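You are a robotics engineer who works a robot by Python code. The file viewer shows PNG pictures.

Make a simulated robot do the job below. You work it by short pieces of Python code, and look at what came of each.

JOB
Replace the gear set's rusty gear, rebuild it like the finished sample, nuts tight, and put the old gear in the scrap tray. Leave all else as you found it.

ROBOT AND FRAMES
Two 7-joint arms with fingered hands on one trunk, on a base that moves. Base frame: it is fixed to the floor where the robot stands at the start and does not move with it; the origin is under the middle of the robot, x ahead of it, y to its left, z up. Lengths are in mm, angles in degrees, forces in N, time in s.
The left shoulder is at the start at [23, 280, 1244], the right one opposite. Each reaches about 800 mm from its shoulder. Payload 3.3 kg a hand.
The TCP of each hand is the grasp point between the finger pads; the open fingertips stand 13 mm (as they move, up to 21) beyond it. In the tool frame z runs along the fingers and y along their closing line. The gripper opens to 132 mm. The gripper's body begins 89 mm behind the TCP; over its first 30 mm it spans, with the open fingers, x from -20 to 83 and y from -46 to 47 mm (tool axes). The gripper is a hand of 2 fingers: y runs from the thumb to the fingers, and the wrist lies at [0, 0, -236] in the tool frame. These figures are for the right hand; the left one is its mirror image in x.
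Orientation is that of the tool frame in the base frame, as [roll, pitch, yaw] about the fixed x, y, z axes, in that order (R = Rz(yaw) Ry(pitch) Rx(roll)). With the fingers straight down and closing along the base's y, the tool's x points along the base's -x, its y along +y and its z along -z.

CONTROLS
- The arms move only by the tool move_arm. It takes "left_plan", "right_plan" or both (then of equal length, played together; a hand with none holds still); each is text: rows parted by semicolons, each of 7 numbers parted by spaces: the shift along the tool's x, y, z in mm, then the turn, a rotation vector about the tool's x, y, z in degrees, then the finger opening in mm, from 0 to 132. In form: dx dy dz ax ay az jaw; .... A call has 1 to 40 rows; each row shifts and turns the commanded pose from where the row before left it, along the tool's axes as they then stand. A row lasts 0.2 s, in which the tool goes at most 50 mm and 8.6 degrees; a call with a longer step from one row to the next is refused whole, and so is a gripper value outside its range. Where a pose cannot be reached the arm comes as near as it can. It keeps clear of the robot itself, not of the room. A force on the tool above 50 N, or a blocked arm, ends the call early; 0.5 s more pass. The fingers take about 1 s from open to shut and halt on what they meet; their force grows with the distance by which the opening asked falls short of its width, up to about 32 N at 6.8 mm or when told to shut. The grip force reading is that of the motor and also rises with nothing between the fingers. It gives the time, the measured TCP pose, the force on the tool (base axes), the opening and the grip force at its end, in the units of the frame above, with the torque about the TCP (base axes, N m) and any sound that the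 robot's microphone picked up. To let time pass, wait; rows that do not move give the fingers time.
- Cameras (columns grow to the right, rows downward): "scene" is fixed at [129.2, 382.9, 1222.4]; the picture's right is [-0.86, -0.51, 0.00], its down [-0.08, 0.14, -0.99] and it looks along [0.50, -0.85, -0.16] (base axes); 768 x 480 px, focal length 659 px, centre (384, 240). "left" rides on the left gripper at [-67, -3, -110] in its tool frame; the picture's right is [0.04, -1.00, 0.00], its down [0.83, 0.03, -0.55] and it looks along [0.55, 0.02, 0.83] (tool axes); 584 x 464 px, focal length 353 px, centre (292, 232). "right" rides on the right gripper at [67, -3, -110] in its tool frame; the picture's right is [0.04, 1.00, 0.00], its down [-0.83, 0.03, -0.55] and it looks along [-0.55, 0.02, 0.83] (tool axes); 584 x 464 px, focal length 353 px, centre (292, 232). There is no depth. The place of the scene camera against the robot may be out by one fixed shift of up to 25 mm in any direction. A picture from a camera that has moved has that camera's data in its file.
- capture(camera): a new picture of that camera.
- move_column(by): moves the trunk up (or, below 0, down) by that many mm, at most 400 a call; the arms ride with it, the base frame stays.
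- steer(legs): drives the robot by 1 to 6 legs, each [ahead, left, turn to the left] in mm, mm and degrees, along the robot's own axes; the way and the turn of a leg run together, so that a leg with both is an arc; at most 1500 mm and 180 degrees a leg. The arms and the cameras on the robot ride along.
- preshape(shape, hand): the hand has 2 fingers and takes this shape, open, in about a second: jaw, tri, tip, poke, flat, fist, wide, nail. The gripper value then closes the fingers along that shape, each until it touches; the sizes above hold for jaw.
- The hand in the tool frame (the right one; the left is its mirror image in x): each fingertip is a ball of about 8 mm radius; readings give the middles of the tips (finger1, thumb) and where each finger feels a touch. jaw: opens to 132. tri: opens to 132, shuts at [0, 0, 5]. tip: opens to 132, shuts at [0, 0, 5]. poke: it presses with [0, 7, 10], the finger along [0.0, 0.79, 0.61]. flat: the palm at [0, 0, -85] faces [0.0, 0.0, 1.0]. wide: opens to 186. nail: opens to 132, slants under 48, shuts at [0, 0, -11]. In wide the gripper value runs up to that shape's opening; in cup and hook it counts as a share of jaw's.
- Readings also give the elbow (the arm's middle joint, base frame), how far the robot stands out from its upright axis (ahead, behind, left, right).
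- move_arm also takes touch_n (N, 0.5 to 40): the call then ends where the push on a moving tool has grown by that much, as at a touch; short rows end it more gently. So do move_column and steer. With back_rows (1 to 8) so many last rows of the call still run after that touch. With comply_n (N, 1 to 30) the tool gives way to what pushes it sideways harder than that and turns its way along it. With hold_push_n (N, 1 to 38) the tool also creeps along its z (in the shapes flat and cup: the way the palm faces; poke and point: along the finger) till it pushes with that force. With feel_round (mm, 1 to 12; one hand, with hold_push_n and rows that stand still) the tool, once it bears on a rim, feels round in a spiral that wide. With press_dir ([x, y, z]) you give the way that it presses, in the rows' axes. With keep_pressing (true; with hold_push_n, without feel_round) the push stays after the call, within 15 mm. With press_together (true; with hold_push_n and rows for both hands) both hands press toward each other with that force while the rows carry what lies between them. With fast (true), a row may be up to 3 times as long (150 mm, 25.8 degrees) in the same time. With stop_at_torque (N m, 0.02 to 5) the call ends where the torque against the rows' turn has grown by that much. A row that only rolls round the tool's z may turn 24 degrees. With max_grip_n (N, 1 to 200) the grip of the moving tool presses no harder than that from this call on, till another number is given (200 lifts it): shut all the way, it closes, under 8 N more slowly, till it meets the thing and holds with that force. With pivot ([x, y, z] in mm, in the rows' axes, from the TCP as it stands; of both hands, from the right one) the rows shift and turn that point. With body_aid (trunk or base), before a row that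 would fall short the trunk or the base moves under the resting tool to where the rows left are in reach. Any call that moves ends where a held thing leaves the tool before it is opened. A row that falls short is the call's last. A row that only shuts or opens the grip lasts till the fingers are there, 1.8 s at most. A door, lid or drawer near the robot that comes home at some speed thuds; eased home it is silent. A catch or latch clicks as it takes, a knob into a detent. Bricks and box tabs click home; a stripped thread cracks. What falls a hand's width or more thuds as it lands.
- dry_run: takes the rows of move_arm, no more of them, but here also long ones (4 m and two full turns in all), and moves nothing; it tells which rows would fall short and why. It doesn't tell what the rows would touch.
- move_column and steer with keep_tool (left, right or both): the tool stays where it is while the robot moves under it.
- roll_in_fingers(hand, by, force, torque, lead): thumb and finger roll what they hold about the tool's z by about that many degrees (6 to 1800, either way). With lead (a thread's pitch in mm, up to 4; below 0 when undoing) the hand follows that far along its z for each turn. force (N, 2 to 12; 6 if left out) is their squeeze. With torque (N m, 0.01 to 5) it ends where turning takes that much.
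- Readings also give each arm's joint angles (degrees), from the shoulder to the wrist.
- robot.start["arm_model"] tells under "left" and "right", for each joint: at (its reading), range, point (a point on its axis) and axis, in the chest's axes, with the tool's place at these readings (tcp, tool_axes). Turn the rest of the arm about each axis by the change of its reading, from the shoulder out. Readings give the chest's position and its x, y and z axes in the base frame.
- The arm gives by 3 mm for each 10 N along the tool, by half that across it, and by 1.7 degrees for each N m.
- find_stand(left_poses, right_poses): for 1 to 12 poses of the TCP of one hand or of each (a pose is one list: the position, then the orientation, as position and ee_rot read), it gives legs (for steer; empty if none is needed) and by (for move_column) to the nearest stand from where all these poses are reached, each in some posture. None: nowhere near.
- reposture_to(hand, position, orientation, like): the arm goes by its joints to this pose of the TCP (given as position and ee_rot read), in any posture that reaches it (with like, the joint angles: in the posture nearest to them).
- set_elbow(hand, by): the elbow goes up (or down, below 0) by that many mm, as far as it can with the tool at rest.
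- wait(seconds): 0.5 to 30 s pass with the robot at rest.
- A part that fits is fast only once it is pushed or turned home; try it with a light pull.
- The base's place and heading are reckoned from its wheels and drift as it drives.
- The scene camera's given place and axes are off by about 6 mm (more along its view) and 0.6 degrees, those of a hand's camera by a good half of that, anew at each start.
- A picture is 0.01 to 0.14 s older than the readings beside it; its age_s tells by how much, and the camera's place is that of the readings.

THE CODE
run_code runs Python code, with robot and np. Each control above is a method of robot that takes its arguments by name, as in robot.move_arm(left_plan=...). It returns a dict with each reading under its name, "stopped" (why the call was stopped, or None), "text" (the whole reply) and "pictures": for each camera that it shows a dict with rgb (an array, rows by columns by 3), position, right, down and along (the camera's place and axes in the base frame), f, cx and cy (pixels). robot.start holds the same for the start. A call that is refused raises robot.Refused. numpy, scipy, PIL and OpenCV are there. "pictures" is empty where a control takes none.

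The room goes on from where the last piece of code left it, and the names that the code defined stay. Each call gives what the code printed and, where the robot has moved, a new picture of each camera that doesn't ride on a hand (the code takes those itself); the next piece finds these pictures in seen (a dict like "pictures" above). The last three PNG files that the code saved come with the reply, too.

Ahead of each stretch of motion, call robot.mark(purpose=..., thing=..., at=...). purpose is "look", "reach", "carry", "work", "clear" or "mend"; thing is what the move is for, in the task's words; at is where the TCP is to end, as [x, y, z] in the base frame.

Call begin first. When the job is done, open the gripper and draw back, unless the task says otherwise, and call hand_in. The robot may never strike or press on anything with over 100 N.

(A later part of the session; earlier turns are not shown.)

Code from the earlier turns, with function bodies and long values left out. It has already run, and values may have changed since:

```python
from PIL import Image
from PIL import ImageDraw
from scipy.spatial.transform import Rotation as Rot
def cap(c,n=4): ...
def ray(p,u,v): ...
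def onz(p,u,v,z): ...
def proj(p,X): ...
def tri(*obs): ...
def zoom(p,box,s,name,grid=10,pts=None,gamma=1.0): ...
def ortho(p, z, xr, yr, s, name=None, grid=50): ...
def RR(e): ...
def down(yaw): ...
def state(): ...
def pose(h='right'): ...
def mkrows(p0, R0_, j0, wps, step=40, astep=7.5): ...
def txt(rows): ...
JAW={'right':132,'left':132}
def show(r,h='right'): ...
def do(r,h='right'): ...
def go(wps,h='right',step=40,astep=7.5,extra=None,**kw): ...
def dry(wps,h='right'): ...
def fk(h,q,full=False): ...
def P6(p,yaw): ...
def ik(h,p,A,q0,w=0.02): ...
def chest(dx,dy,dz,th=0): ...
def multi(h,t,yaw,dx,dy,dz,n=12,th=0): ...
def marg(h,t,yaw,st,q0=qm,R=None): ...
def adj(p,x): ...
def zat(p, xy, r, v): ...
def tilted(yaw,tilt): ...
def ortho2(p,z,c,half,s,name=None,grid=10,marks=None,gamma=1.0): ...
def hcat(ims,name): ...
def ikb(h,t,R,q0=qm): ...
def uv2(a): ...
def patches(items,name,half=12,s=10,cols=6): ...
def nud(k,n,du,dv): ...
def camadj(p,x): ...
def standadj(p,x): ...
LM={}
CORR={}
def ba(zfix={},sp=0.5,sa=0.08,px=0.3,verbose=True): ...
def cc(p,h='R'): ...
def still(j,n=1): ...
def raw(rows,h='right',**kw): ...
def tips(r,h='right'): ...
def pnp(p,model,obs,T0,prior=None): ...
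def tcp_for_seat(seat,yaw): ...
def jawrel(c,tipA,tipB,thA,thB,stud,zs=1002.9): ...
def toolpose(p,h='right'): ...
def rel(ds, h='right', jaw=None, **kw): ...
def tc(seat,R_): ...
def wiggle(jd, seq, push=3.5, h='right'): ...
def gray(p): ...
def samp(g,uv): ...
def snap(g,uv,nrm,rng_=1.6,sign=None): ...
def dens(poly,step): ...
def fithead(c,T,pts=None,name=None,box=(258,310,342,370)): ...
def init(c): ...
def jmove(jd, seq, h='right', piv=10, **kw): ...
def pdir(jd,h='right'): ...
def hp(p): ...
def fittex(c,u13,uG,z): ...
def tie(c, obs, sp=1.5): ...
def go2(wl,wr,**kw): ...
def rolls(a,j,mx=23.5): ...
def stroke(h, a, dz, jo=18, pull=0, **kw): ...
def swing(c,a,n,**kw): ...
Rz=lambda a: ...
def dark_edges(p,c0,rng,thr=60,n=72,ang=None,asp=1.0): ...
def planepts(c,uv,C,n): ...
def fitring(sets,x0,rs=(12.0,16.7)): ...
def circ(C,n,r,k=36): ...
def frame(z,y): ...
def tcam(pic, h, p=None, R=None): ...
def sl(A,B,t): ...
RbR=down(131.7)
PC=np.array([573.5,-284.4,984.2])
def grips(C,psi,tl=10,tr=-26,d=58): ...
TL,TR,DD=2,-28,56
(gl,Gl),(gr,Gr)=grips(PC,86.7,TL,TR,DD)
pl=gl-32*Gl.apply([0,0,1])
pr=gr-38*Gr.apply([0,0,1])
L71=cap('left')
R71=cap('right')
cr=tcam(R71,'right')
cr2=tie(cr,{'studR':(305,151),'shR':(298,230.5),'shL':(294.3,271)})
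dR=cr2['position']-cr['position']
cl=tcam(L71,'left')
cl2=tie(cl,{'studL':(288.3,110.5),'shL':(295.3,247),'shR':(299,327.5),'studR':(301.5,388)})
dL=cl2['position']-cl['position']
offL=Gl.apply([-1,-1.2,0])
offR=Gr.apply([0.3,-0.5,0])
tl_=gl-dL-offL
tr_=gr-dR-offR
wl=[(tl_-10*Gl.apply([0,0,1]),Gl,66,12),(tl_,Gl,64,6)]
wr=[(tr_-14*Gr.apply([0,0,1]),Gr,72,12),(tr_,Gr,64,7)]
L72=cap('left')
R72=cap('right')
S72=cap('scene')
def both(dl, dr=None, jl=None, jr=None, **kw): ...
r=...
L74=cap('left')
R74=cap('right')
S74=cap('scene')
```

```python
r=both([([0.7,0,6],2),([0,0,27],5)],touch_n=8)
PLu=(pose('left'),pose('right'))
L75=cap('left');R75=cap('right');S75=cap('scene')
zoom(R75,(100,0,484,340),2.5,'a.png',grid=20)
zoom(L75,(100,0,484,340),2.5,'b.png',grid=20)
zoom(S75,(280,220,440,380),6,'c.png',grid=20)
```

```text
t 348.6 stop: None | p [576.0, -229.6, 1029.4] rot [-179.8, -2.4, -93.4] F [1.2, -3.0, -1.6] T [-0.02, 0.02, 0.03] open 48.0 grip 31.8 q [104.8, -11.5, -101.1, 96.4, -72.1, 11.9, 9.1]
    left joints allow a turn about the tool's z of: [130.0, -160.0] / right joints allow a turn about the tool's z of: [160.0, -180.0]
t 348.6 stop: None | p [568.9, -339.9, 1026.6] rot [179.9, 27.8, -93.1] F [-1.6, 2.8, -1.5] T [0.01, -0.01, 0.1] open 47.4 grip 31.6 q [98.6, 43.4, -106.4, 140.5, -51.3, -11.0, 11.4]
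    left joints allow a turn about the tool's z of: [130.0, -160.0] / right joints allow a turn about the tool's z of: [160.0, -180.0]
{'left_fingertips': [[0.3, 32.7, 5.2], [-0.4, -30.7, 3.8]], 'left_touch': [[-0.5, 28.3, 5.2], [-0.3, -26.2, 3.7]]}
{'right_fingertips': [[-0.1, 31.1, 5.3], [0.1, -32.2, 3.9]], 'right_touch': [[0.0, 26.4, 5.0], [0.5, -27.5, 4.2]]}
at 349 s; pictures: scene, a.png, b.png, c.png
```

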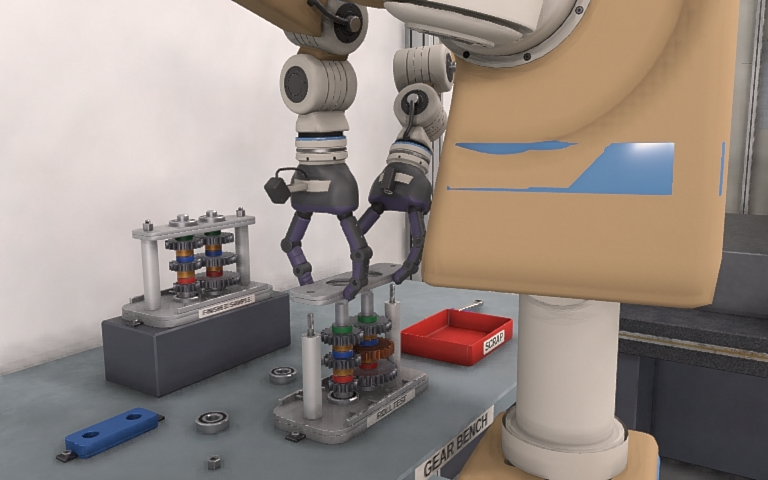

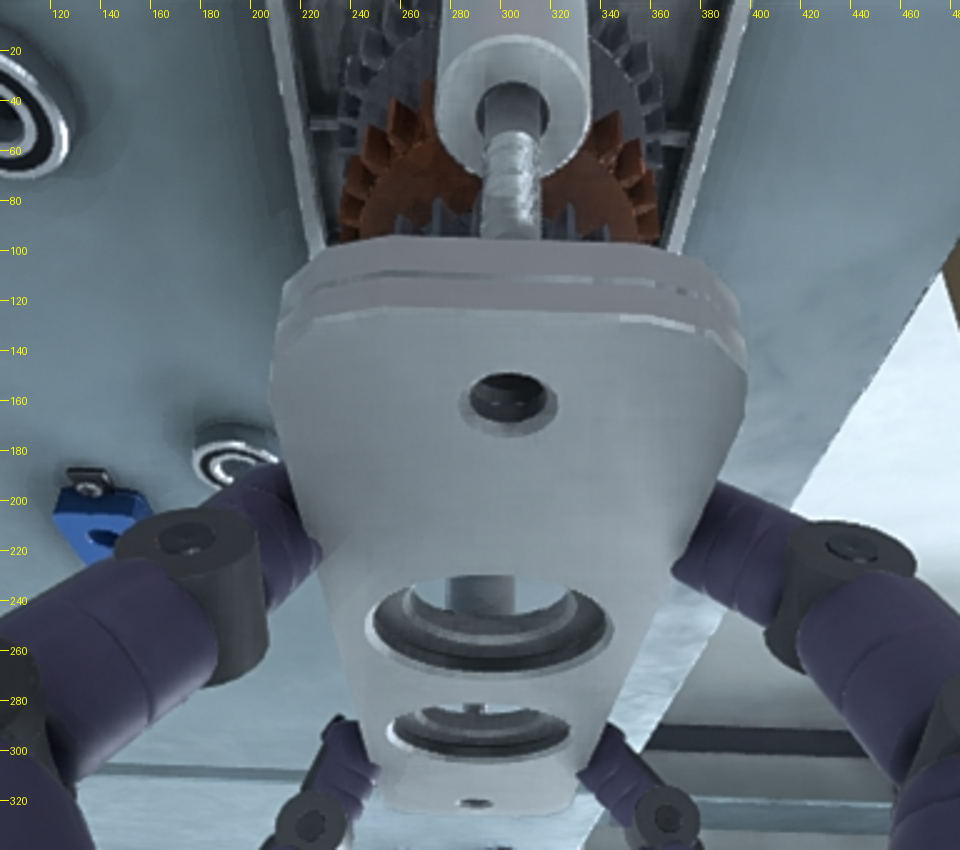

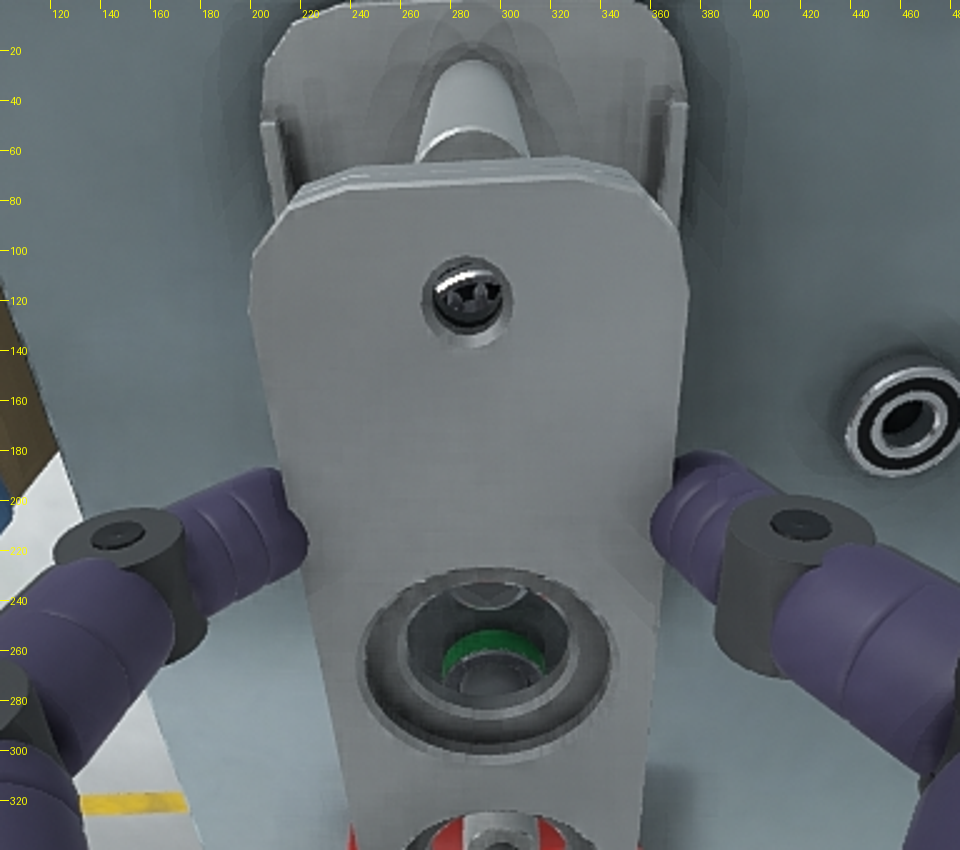

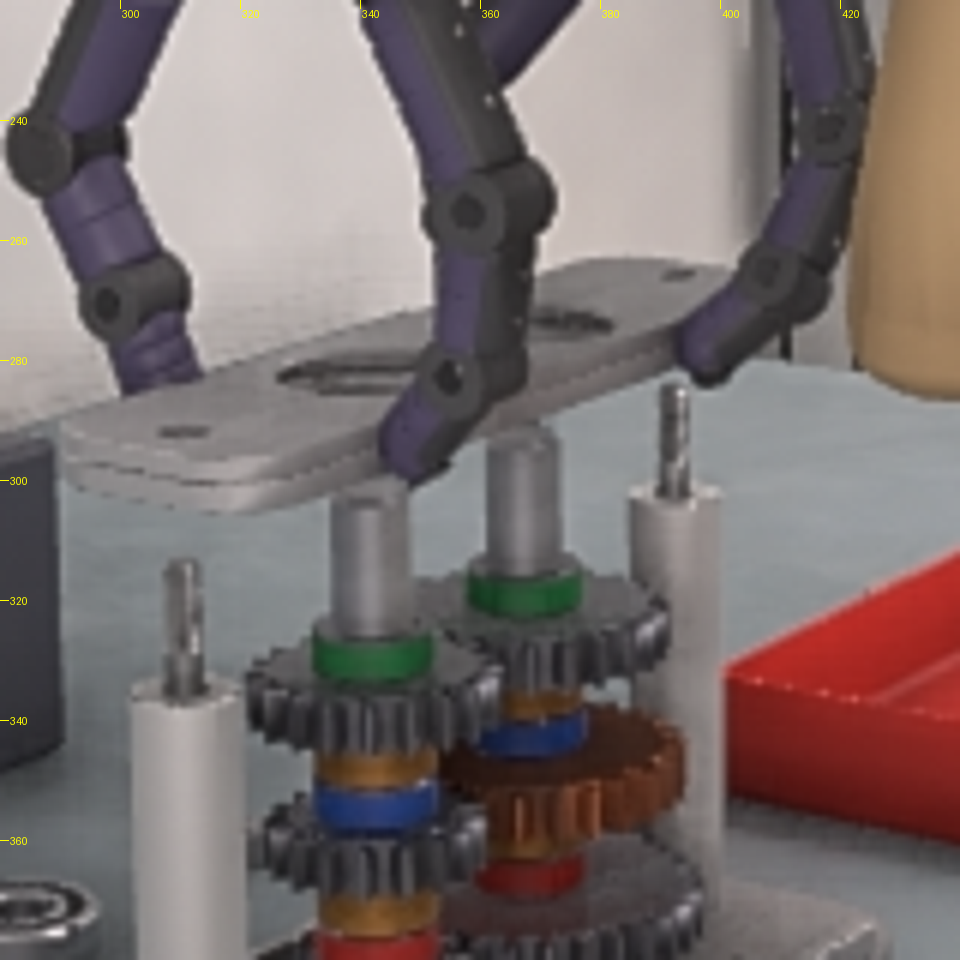

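```python
from scipy.interpolate import PchipInterpolator
def rigid_rows(C0,wps,step=24,jaws=(0,0)):
    # wps: (centre, yaw change from now); both hands ride rigidly with the centre
    K=np.array([np.r_[C0,0]]+[np.r_[w[0],w[1]] for w in wps],float)
    s=np.r_[0,np.cumsum(np.linalg.norm(np.diff(K[:,:3],axis=0),axis=1))]
    f=PchipInterpolator(s,K);n=int(np.ceil(s[-1]/step))+2
    w=np.ones(n);w[0]=w[-1]=.35;w[1]=w[-2]=.7;ss=np.cumsum(w)/w.sum()*s[-1]
    out=[]
    for h,j in zip(('left','right'),jaws):
        p0,R0_=pose(h);p,R=p0,R0_;rows=[]
        for k in f(ss):
            Q=Rot.from_euler('z',k[3],degrees=True);q=k[:3]+Q.apply(p0-C0);Rn=Q*R0_
            rows.append(list(R.inv().apply(q-p))+list(np.degrees((R.inv()*Rn).as_rotvec()))+[j]);p,R=q,Rn
        out.append(rows)
    return out
def platec():
    (a,A),(b,B)=pose('left'),pose('right');return (a+A.apply([0,0,5])+b+B.apply([0,0,5]))/2
C0=platec();print(C0)
a,b=rigid_rows(C0,[((655,-235,1026),-2),((728,-125,985),-6),((759,-61,925),-8.7),((760,-60,895),-8.7)])
print(len(a));d=robot.dry_run(left_plan=txt(a),right_plan=txt(b));print(d['text'])
```

```text
[ 572.511 -283.691 1023.291]
17
every row is in reach
left fingertips at the last pose, as now bent (base frame): [[740.0, 0.0, 897.0], [802.0, -13.0, 898.0]]
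right fingertips at the last pose, as now bent (base frame): [[720.0, -106.0, 896.0], [782.0, -120.0, 897.0]]
at 349 s; pictures: scene
```

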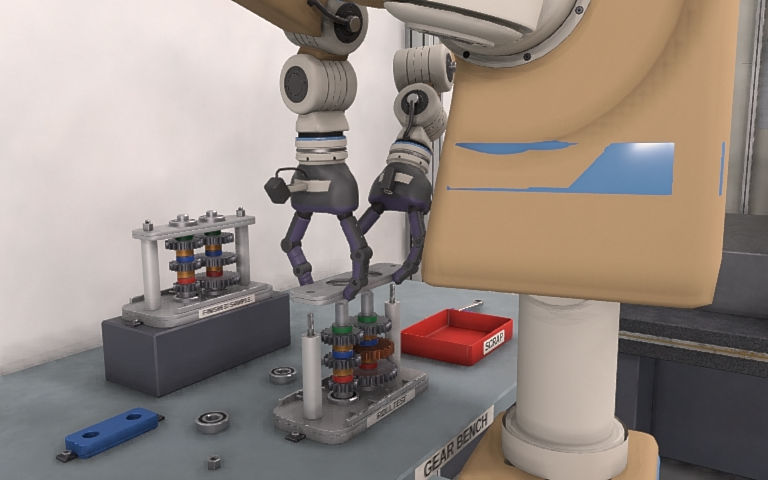

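```python
r=robot.move_arm(left_plan=txt(a),right_plan=txt(b));do(r,'left');show(r,'right');tips(r,'left');tips(r,'right');print(platec())
L76=cap('left');R76=cap('right');S76=cap('scene')
zoom(R76,(0,0,584,464),1.6,'a.png',grid=50)
zoom(L76,(0,0,584,464),1.6,'b.png',grid=50)
zoom(S76,(0,300,280,480),4,'c.png',grid=20)
```

```text
t 352.6 stop: None | p [773.4, -5.6, 902.0] rot [-179.8, -2.2, -102.0] F [1.2, 0.9, -0.7] T [0.0, -0.02, 0.02] open 48.0 grip 32.4 q [86.5, -2.4, -132.7, 36.7, -56.5, 31.6, -58.1]
    left joints allow a turn about the tool's z of: [130.0, -240.0] / right joints allow a turn about the tool's z of: [220.0, -190.0]
t 352.6 stop: None | p [751.1, -112.7, 899.7] rot [180.0, 27.9, -101.9] F [-1.6, -0.8, -1.3] T [0.01, 0.04, 0.14] open 47.4 grip 31.8 q [78.3, -12.1, -113.5, 45.0, -38.9, 10.3, -7.1]
    left joints allow a turn about the tool's z of: [130.0, -240.0] / right joints allow a turn about the tool's z of: [220.0, -190.0]
{'left_fingertips': [[0.3, 32.7, 5.2], [-0.4, -30.7, 3.8]], 'left_touch': [[0.0, 27.5, 4.6], [0.0, -25.9, 3.6]]}
{'right_fingertips': [[-0.1, 31.1, 5.3], [0.1, -32.2, 3.9]], 'right_touch': [[-0.2, 26.6, 4.9], [0.0, -26.7, 4.2]]}
[762.48  -58.101 896.142]
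at 353 s; pictures: scene, a.png, b.png, c.png
```

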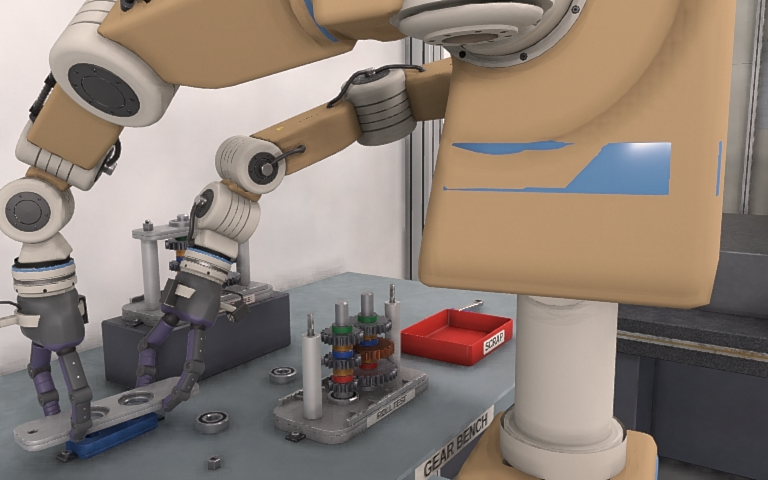

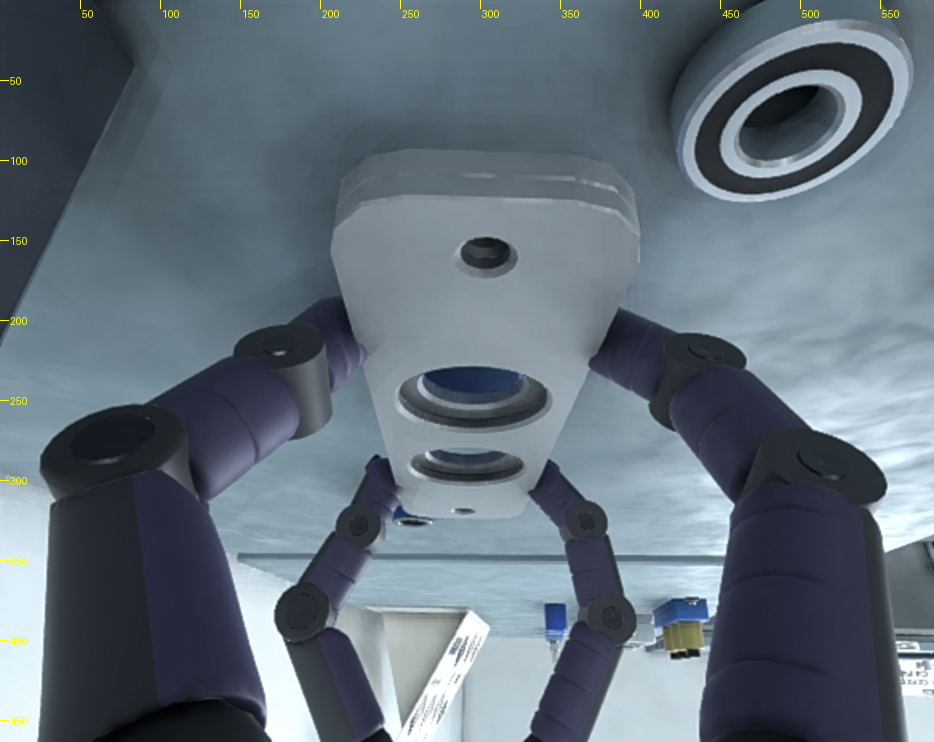

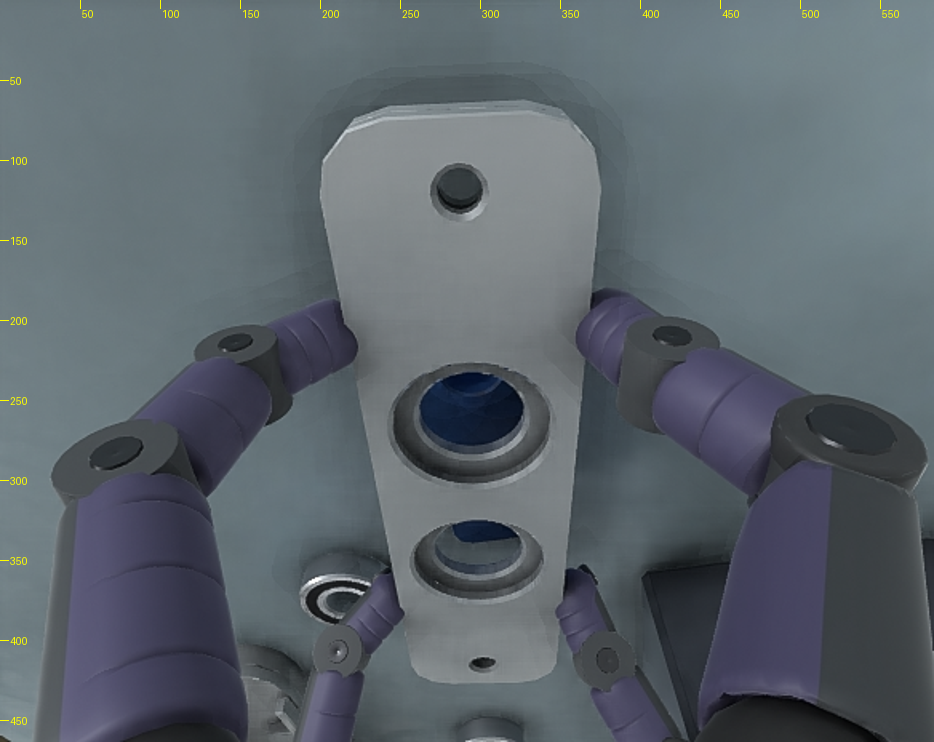

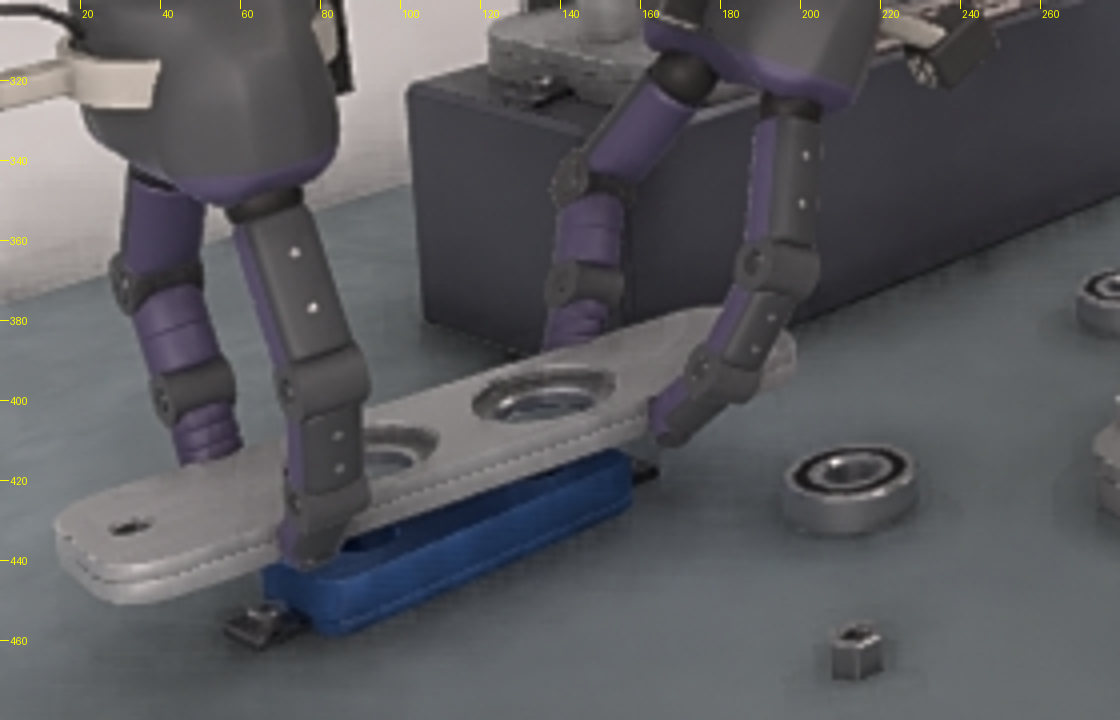

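```python
r=both([([0,0,-10],2),([0,0,-10],4)],touch_n=4);print(platec())
PLs=(pose('left'),pose('right'))
L77=cap('left');R77=cap('right');S77=cap('scene')
zoom(S77,(0,340,240,480),5,'c.png',grid=20)
```

```text
t 354.4 stop: stopped in row 6 (left hand): the force on the tool changed by as much as was asked; the commanded pose now lies on the row's line, as far along as the tool got | p [774.6, -5.1, 886.1] rot [-179.9, -2.2, -102.0] F [0.3, 0.0, -0.1] T [0.01, 0.01, -0.04] open 48.0 grip 31.9 q [83.9, -4.0, -135.4, 32.7, -54.4, 33.6, -58.0]
    left joints allow a turn about the tool's z of: [120.0, -240.0] / right joints allow a turn about the tool's z of: [90.0, -80.0] / stopped in row 6 (left hand): the force on the tool changed by as much as was asked; the commanded pose now lies on the row's line, as far along as the tool got
t 354.4 stop: stopped in row 6 (left hand): the force on the tool changed by as much as was asked; the commanded pose now lies on the row's line, as far along as the tool got | p [749.9, -111.5, 886.4] rot [179.9, 27.9, -101.9] F [-1.3, 0.1, -0.6] T [-0.01, 0.04, 0.12] open 47.4 grip 32.0 q [76.2, -13.8, -114.8, 40.9, -37.6, 11.6, -8.4]
    left joints allow a turn about the tool's z of: [120.0, -240.0] / right joints allow a turn about the tool's z of: [90.0, -80.0] / stopped in row 6 (left hand): the force on the tool changed by as much as was asked; the commanded pose now lies on the row's line, as far along as the tool got
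{'left_fingertips': [[0.3, 32.7, 5.2], [-0.4, -30.7, 3.8]], 'left_touch': [[0.0, 27.4, 4.6], [0.2, -27.0, 3.7]]}
{'right_fingertips': [[-0.1, 31.1, 5.3], [0.1, -32.2, 3.9]], 'right_touch': [[-0.1, 27.6, 4.6], [0.0, -27.3, 2.3]]}
[762.471 -57.249 881.542]
at 354 s; pictures: scene, c.png
```

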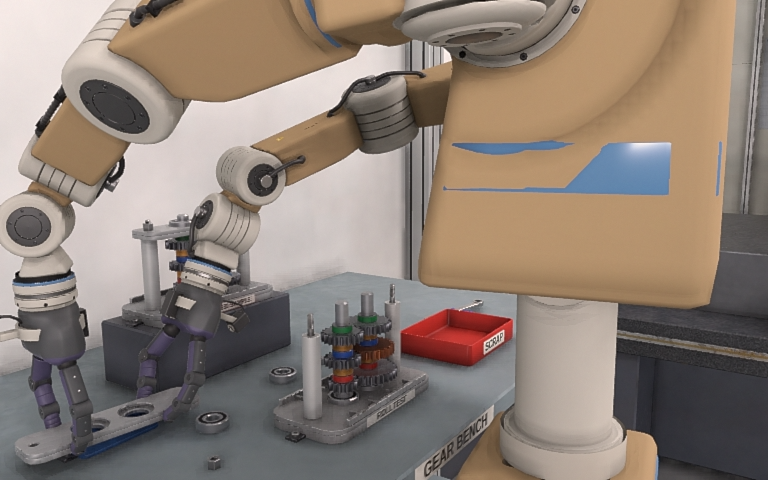

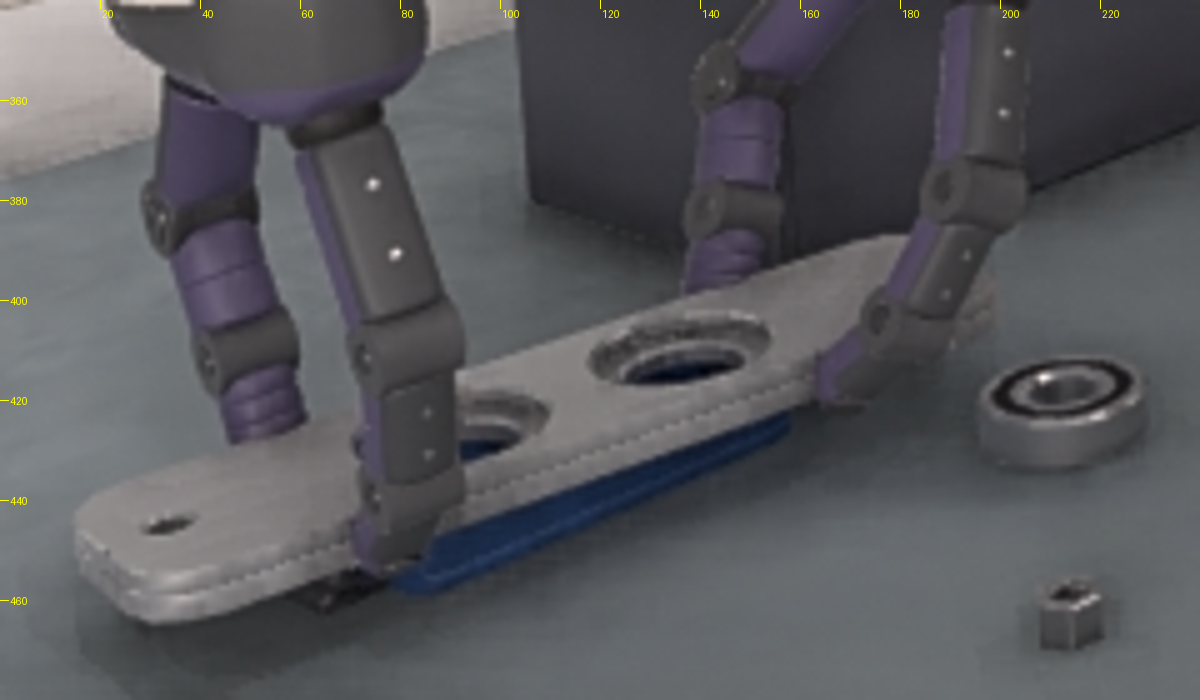

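```python
q0=np.array(state()['left_joint angles'])
for lean in (10,14,18):
    s=''
    for yw in (140,160,175,190):
        Rr_=tilted(yw,lean);q,e,m=ikb('left',np.array([834,133,867])-Rr_.apply([0,0,5]),Rr_,q0);s+=f' {yw}: e{e:.1f} m{m:.0f} el{q[3]:.0f} |'
    print('pick',lean,s);s=''
    for yw in (87,100,110,120):
        Rr_=tilted(yw,lean)
        for z in (934,1025):
            q,e,m=ikb('left',np.array([572,-312,z])-Rr_.apply([0,0,5]),Rr_);s+=f' {yw}/{z}: e{e:.1f} m{m:.0f} |'
    print('place',lean,s)
```

```text
pick 10  140: e17.8 m0 el15 | 160: e11.3 m0 el16 | 175: e9.2 m0 el16 | 190: e9.6 m0 el16 |
place 10  87/934: e0.0 m1 | 87/1025: e0.0 m2 | 100/934: e0.0 m1 | 100/1025: e0.0 m1 | 110/934: e0.0 m0 | 110/1025: e0.0 m1 | 120/934: e0.1 m0 | 120/1025: e0.1 m0 |
pick 14  140: e8.8 m0 el14 | 160: e0.2 m1 el20 | 175: e0.2 m8 el22 | 190: e0.2 m7 el22 |
place 14  87/934: e0.0 m5 | 87/1025: e0.0 m6 | 100/934: e0.0 m5 | 100/1025: e0.0 m6 | 110/934: e0.0 m4 | 110/1025: e0.0 m5 | 120/934: e0.0 m3 | 120/1025: e0.0 m3 |
pick 18  140: e0.9 m0 el15 | 160: e0.1 m23 el25 | 175: e0.1 m25 el27 | 190: e0.1 m24 el26 |
place 18  87/934: e0.0 m10 | 87/1025: e0.0 m10 | 100/934: e0.0 m10 | 100/1025: e0.0 m10 | 110/934: e0.0 m9 | 110/1025: e0.0 m8 | 120/934: e0.0 m7 | 120/1025: e0.0 m6 |
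at 354 s; pictures: none, as the robot has not moved
```

```python
robot.mark(purpose='clear',thing='top plate',at=[750,-128,917])
a=still(68,2)+[[0,0,-12,0,0,0,68]]*3
r=robot.move_arm(left_plan=txt(a),right_plan=txt(a));JAW['left']=JAW['right']=68;do(r,'left');show(r,'right')
L78=cap('left');R78=cap('right')
RG=down(86.7);RN=tilted(170,16);GN=np.array([834.2,132.8,867.5])-RN.apply([0,0,5])
robot.mark(purpose='reach',thing='top left gear',at=[575,-257,971])
pr,Rr_=pose('right');pl,Rl_=pose('left')
wr=[((715,-165,990),sl(Rr_,RG,.3),72,35),((650,-225,1035),sl(Rr_,RG,.7),78,35),((575.2,-256.9,1030),RG,84,28)]
wl=[((785,50,945),sl(Rl_,RN,.45),80),(GN-55*RN.apply([0,0,1]),RN,96)]
a=mkrows(pl,Rl_,68,wl);b=mkrows(pr,Rr_,68,wr);print(len(a),len(b))
r=go2(wl,wr)
L79=cap('left');R79=cap('right',6);S79=cap('scene',6)
zoom(R79,(120,0,480,400),2.8,'a.png',grid=20,pts=proj(tcam(R79,'right'),[LM[k] for k in('shL','shR','studL','studR')]))
zoom(L79,(0,0,584,464),1.8,'b.png',grid=50)
zoom(S79,(280,270,440,430),6,'c.png',grid=20)
```

```text
t 357.4 stop: None | p [771.7, -5.4, 923.5] rot [-179.8, -2.2, -102.0] F [-0.1, 0.2, 0.0] T [0.0, 0.02, 0.03] open 67.7 grip 0.0 q [90.1, 0.3, -129.3, 42.9, -59.1, 29.0, -57.5]
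    left joints allow a turn about the tool's z of: [130.0, -250.0] / right joints allow a turn about the tool's z of: [240.0, -190.0]
t 357.4 stop: None | p [746.5, -132.0, 916.0] rot [-179.9, 28.0, -102.2] F [0.7, -0.3, 0.6] T [-0.01, -0.02, -0.01] open 69.0 grip 0.0 q [81.0, -5.4, -110.2, 57.0, -40.8, 5.3, -5.2]
    left joints allow a turn about the tool's z of: [130.0, -250.0] / right joints allow a turn about the tool's z of: [240.0, -190.0]
13 9
t 360.9 stop: None | p [819.1, 137.8, 924.5] rot [179.8, -16.0, -10.3] F [0.5, -0.2, -0.7] T [-0.01, -0.01, -0.01] open 95.6 grip 0.0 q [81.6, 25.5, -99.0, 45.4, -59.2, 1.9, 5.2]
    left joints allow a turn about the tool's z of: [210.0, -360.0] / right joints allow a turn about the tool's z of: [140.0, -210.0]
t 360.9 stop: None | p [574.8, -258.3, 1031.5] rot [-179.9, 0.0, -93.3] F [0.1, -0.3, 0.7] T [0.0, 0.01, 0.02] open 82.8 grip 0.1 q [108.7, -2.5, -104.4, 110.7, -69.5, 11.7, 32.6]
    left joints allow a turn about the tool's z of: [210.0, -360.0] / right joints allow a turn about the tool's z of: [140.0, -210.0]
at 361 s; pictures: scene, a.png, b.png, c.png
```

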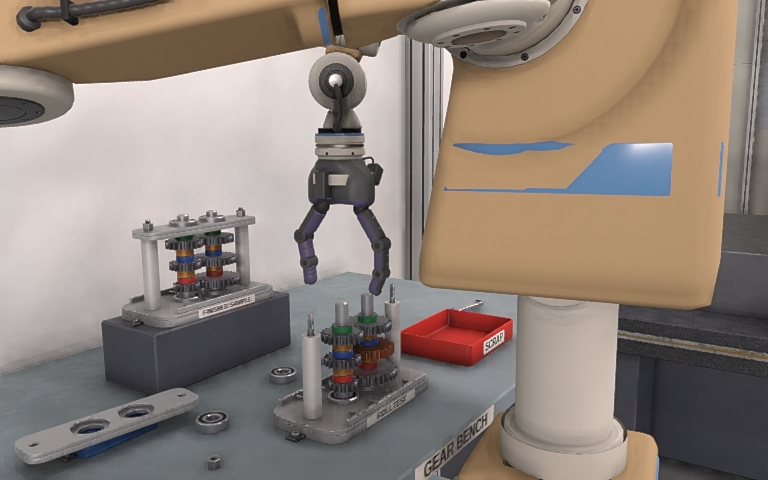

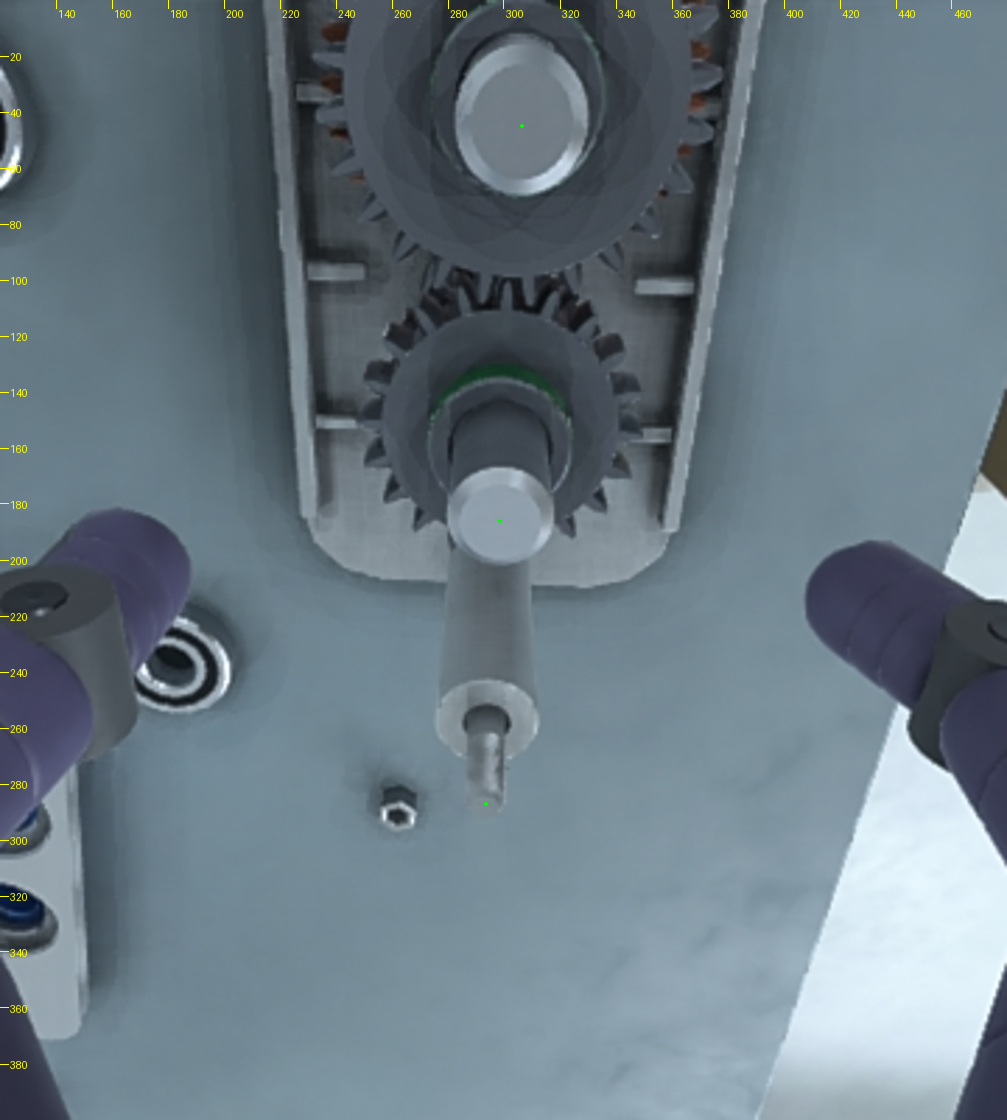

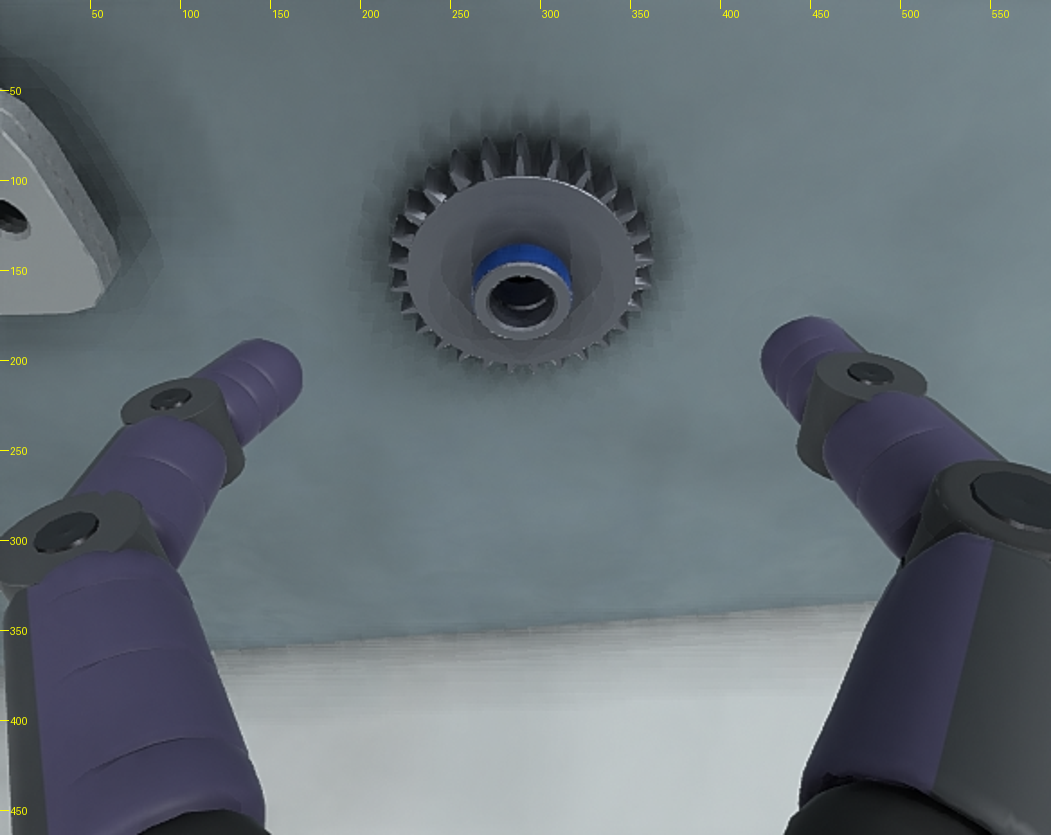

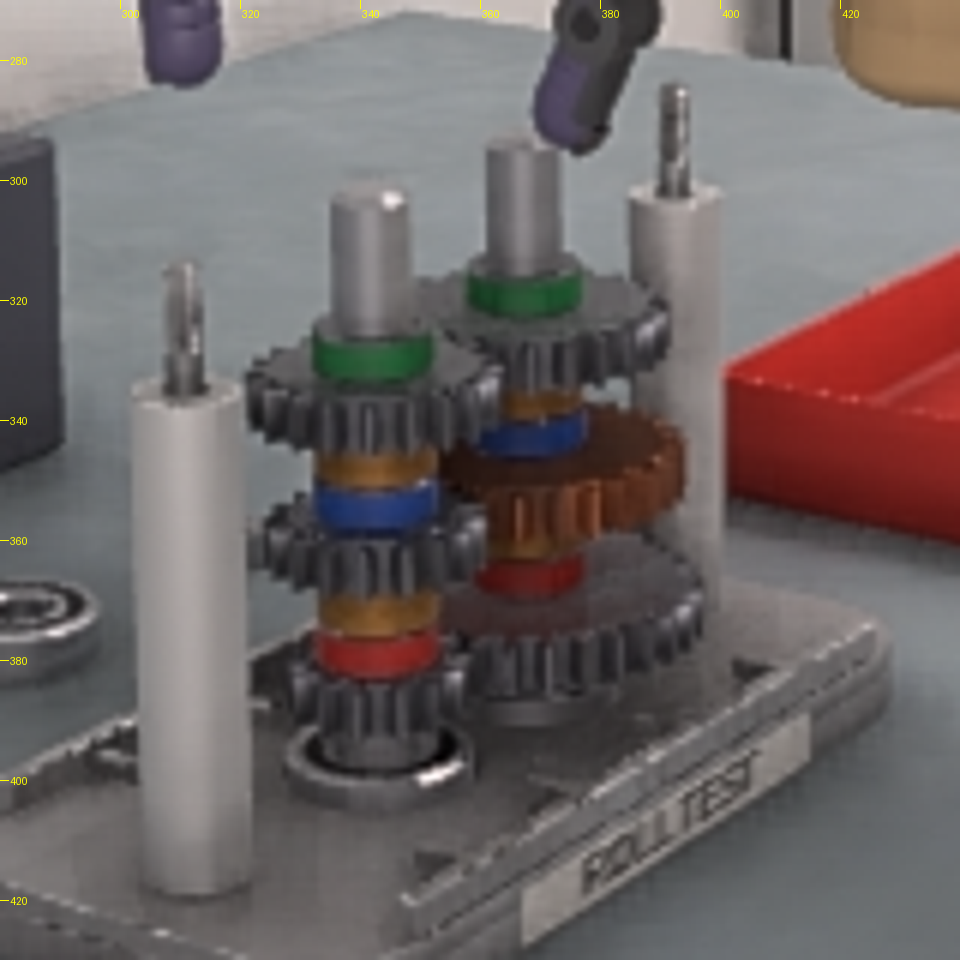

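```python
cS=dict(CORR['S0'],rgb=S79['rgb'])
# heights along the near side of the left stack
for nm,v in [('hubtop',326.8),('green/gear',333),('gearbot/brass',345.5),('brass/blue',351),('blue/gear',358.6),('brass/red',376),('red/gear',383)]:
    o,d=ray(cS,342.5,v);t=((np.array([575.2,-256.9])-o[:2])@d[:2])/(d[:2]@d[:2])-13/np.linalg.norm(d[:2]);print(nm,(o+t*d).round(1))
cr=tcam(R79,'right')
ortho2(cr,970,(574,-280),(45,62),8,'a.png',grid=10,marks=[LM['shL'],LM['shR']],gamma=.7)
cl=tcam(L79,'left')
ortho2(cl,872,(834,133),45,9,'b.png',grid=10,gamma=.7)
```

```text
hubtop [ 567.7 -246.3  976. ]
green/gear [ 567.7 -246.3  968. ]
gearbot/brass [ 567.9 -246.2  951.9]
brass/blue [ 567.9 -246.1  944.8]
blue/gear [ 568.  -246.1  935. ]
brass/red [ 568.2 -245.9  912.2]
red/gear [ 568.3 -245.9  903. ]
at 361 s; pictures: a.png, b.png
```

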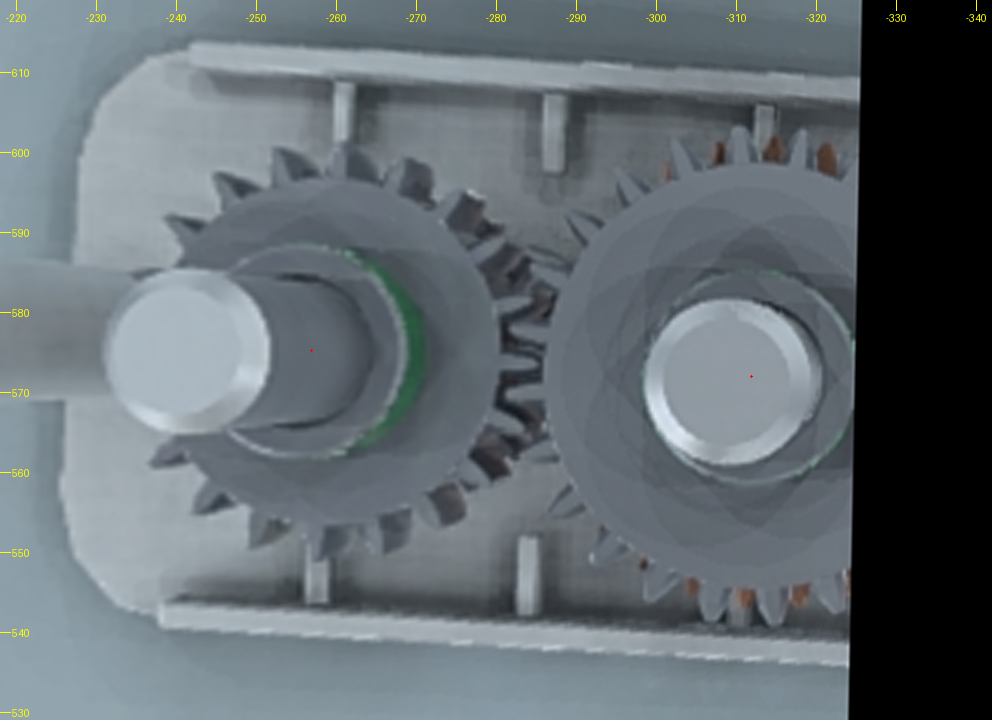

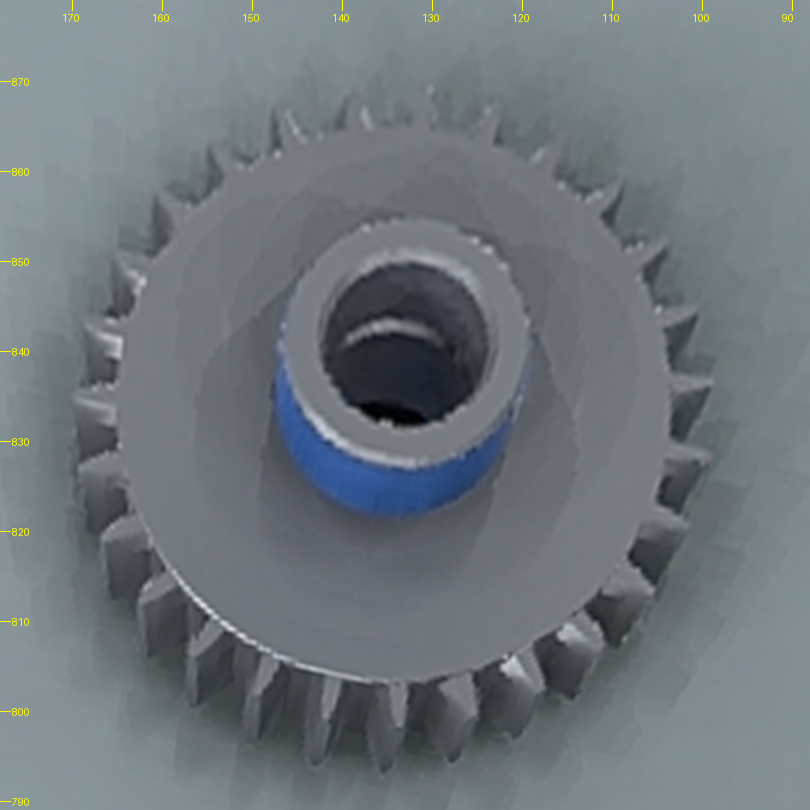

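```python
cr2=tie(cr,{'shL':(299,184.7),'shR':(306.3,43.5),'studL':(293.7,286.3)})
def polar(c,C,z,r0,r1,name=None,s=3,gamma=.7,sr=12):
    a=np.radians(np.arange(0,360,1/s));rr=np.arange(r1,r0,-1/sr)
    X=np.stack([C[0]+rr[:,None]*np.cos(a),C[1]+rr[:,None]*np.sin(a),np.full((len(rr),len(a)),z)],-1)
    uv=proj(c,X.reshape(-1,3)).reshape(len(rr),len(a),2).astype(np.float32)
    import cv2
    im=cv2.remap(c['rgb'],uv[...,0]-.5,uv[...,1]-.5,cv2.INTER_CUBIC)
    im=Image.fromarray((255*(im/255.)**gamma).astype(np.uint8));d=ImageDraw.Draw(im)
    for k in range(0,360,10):
        d.line([(k*s,im.size[1]-6),(k*s,im.size[1])],fill=(255,255,0))
        if k%20==0: d.text((k*s-6,im.size[1]-18),str(k),fill=(255,255,0))
    for r_ in range(int(r0)+1,int(r1),2): d.text((0,(r1-r_)*sr-5),str(r_),fill=(0,255,0))
    if name: im.save(name)
    return im
def vcat(ims,name):
    W=max(i.size[0] for i in ims);o=Image.new('RGB',(W,sum(i.size[1]+4 for i in ims)));y=0
    for i in ims: o.paste(i,(0,y));y+=i.size[1]+4
    o.save(name)
vcat([polar(cr2,LM['shL'],967.5,16,30,s=4),polar(cr2,LM['shR'],967.5,22,36,s=4),polar(cl,(834.2,133.8),872,26,40,s=4)],'a.png')
```

```text
tie [0.09 0.51 0.22] res [-0.2  0.3  0.3 -0.1 -0.1 -0.2]
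at 361 s; pictures: a.png
```

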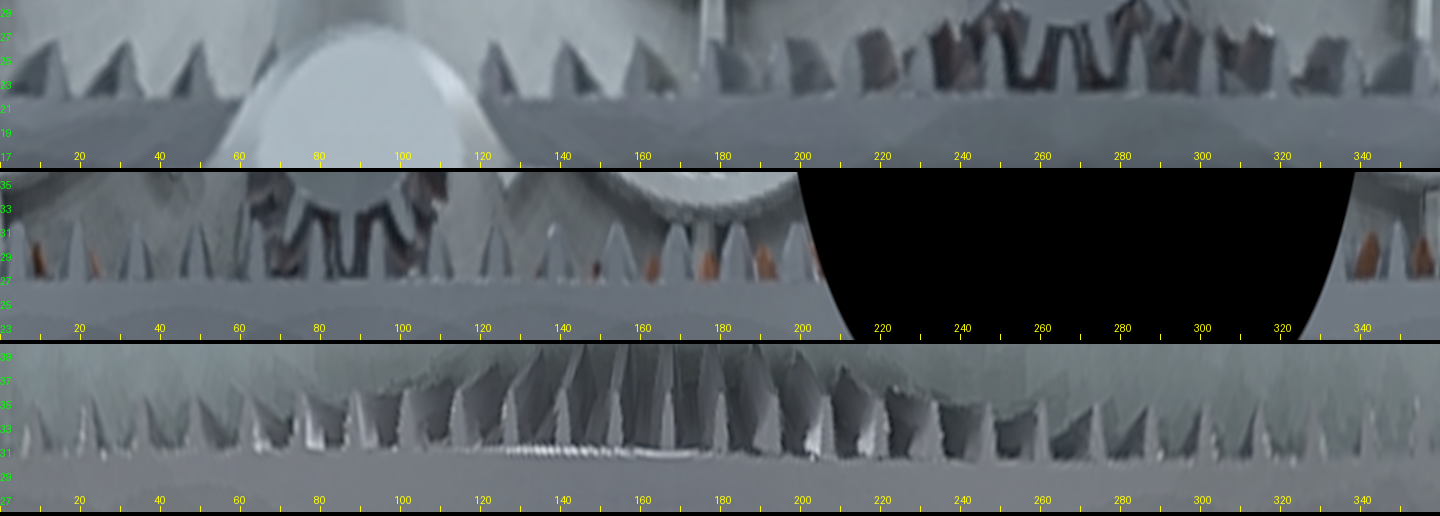

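```python
d=cr2['position']-cr['position']
RTL=down(95.3);gTL=np.array([575.2,-256.9,967.3])-d-RTL.apply([0.3,-0.5,0])
r=go([(gTL+[0,0,22],RTL,72,22),(gTL,RTL,68,8)],extra=still(68,1))
R80=cap('right');c=tcam(R80,'right')
zoom(R80,(140,60,460,340),3,'a.png',grid=20,pts=proj(c,[LM[k] for k in('shL','shR','studL','studR')]))
S80=cap('scene');zoom(S80,(280,270,440,400),6,'c.png',grid=20)
```

```text
t 362.2 stop: None | p [575.4, -255.8, 967.5] rot [179.8, -0.2, -84.4] F [0.0, 0.3, -0.2] T [-0.02, -0.02, 0.02] open 68.3 grip 0.0 q [100.5, -5.6, -112.1, 106.0, -65.4, 3.7, 21.0]
    right joints allow a turn about the tool's z of: [150.0, -180.0]
at 362 s; pictures: scene, a.png, c.png
```

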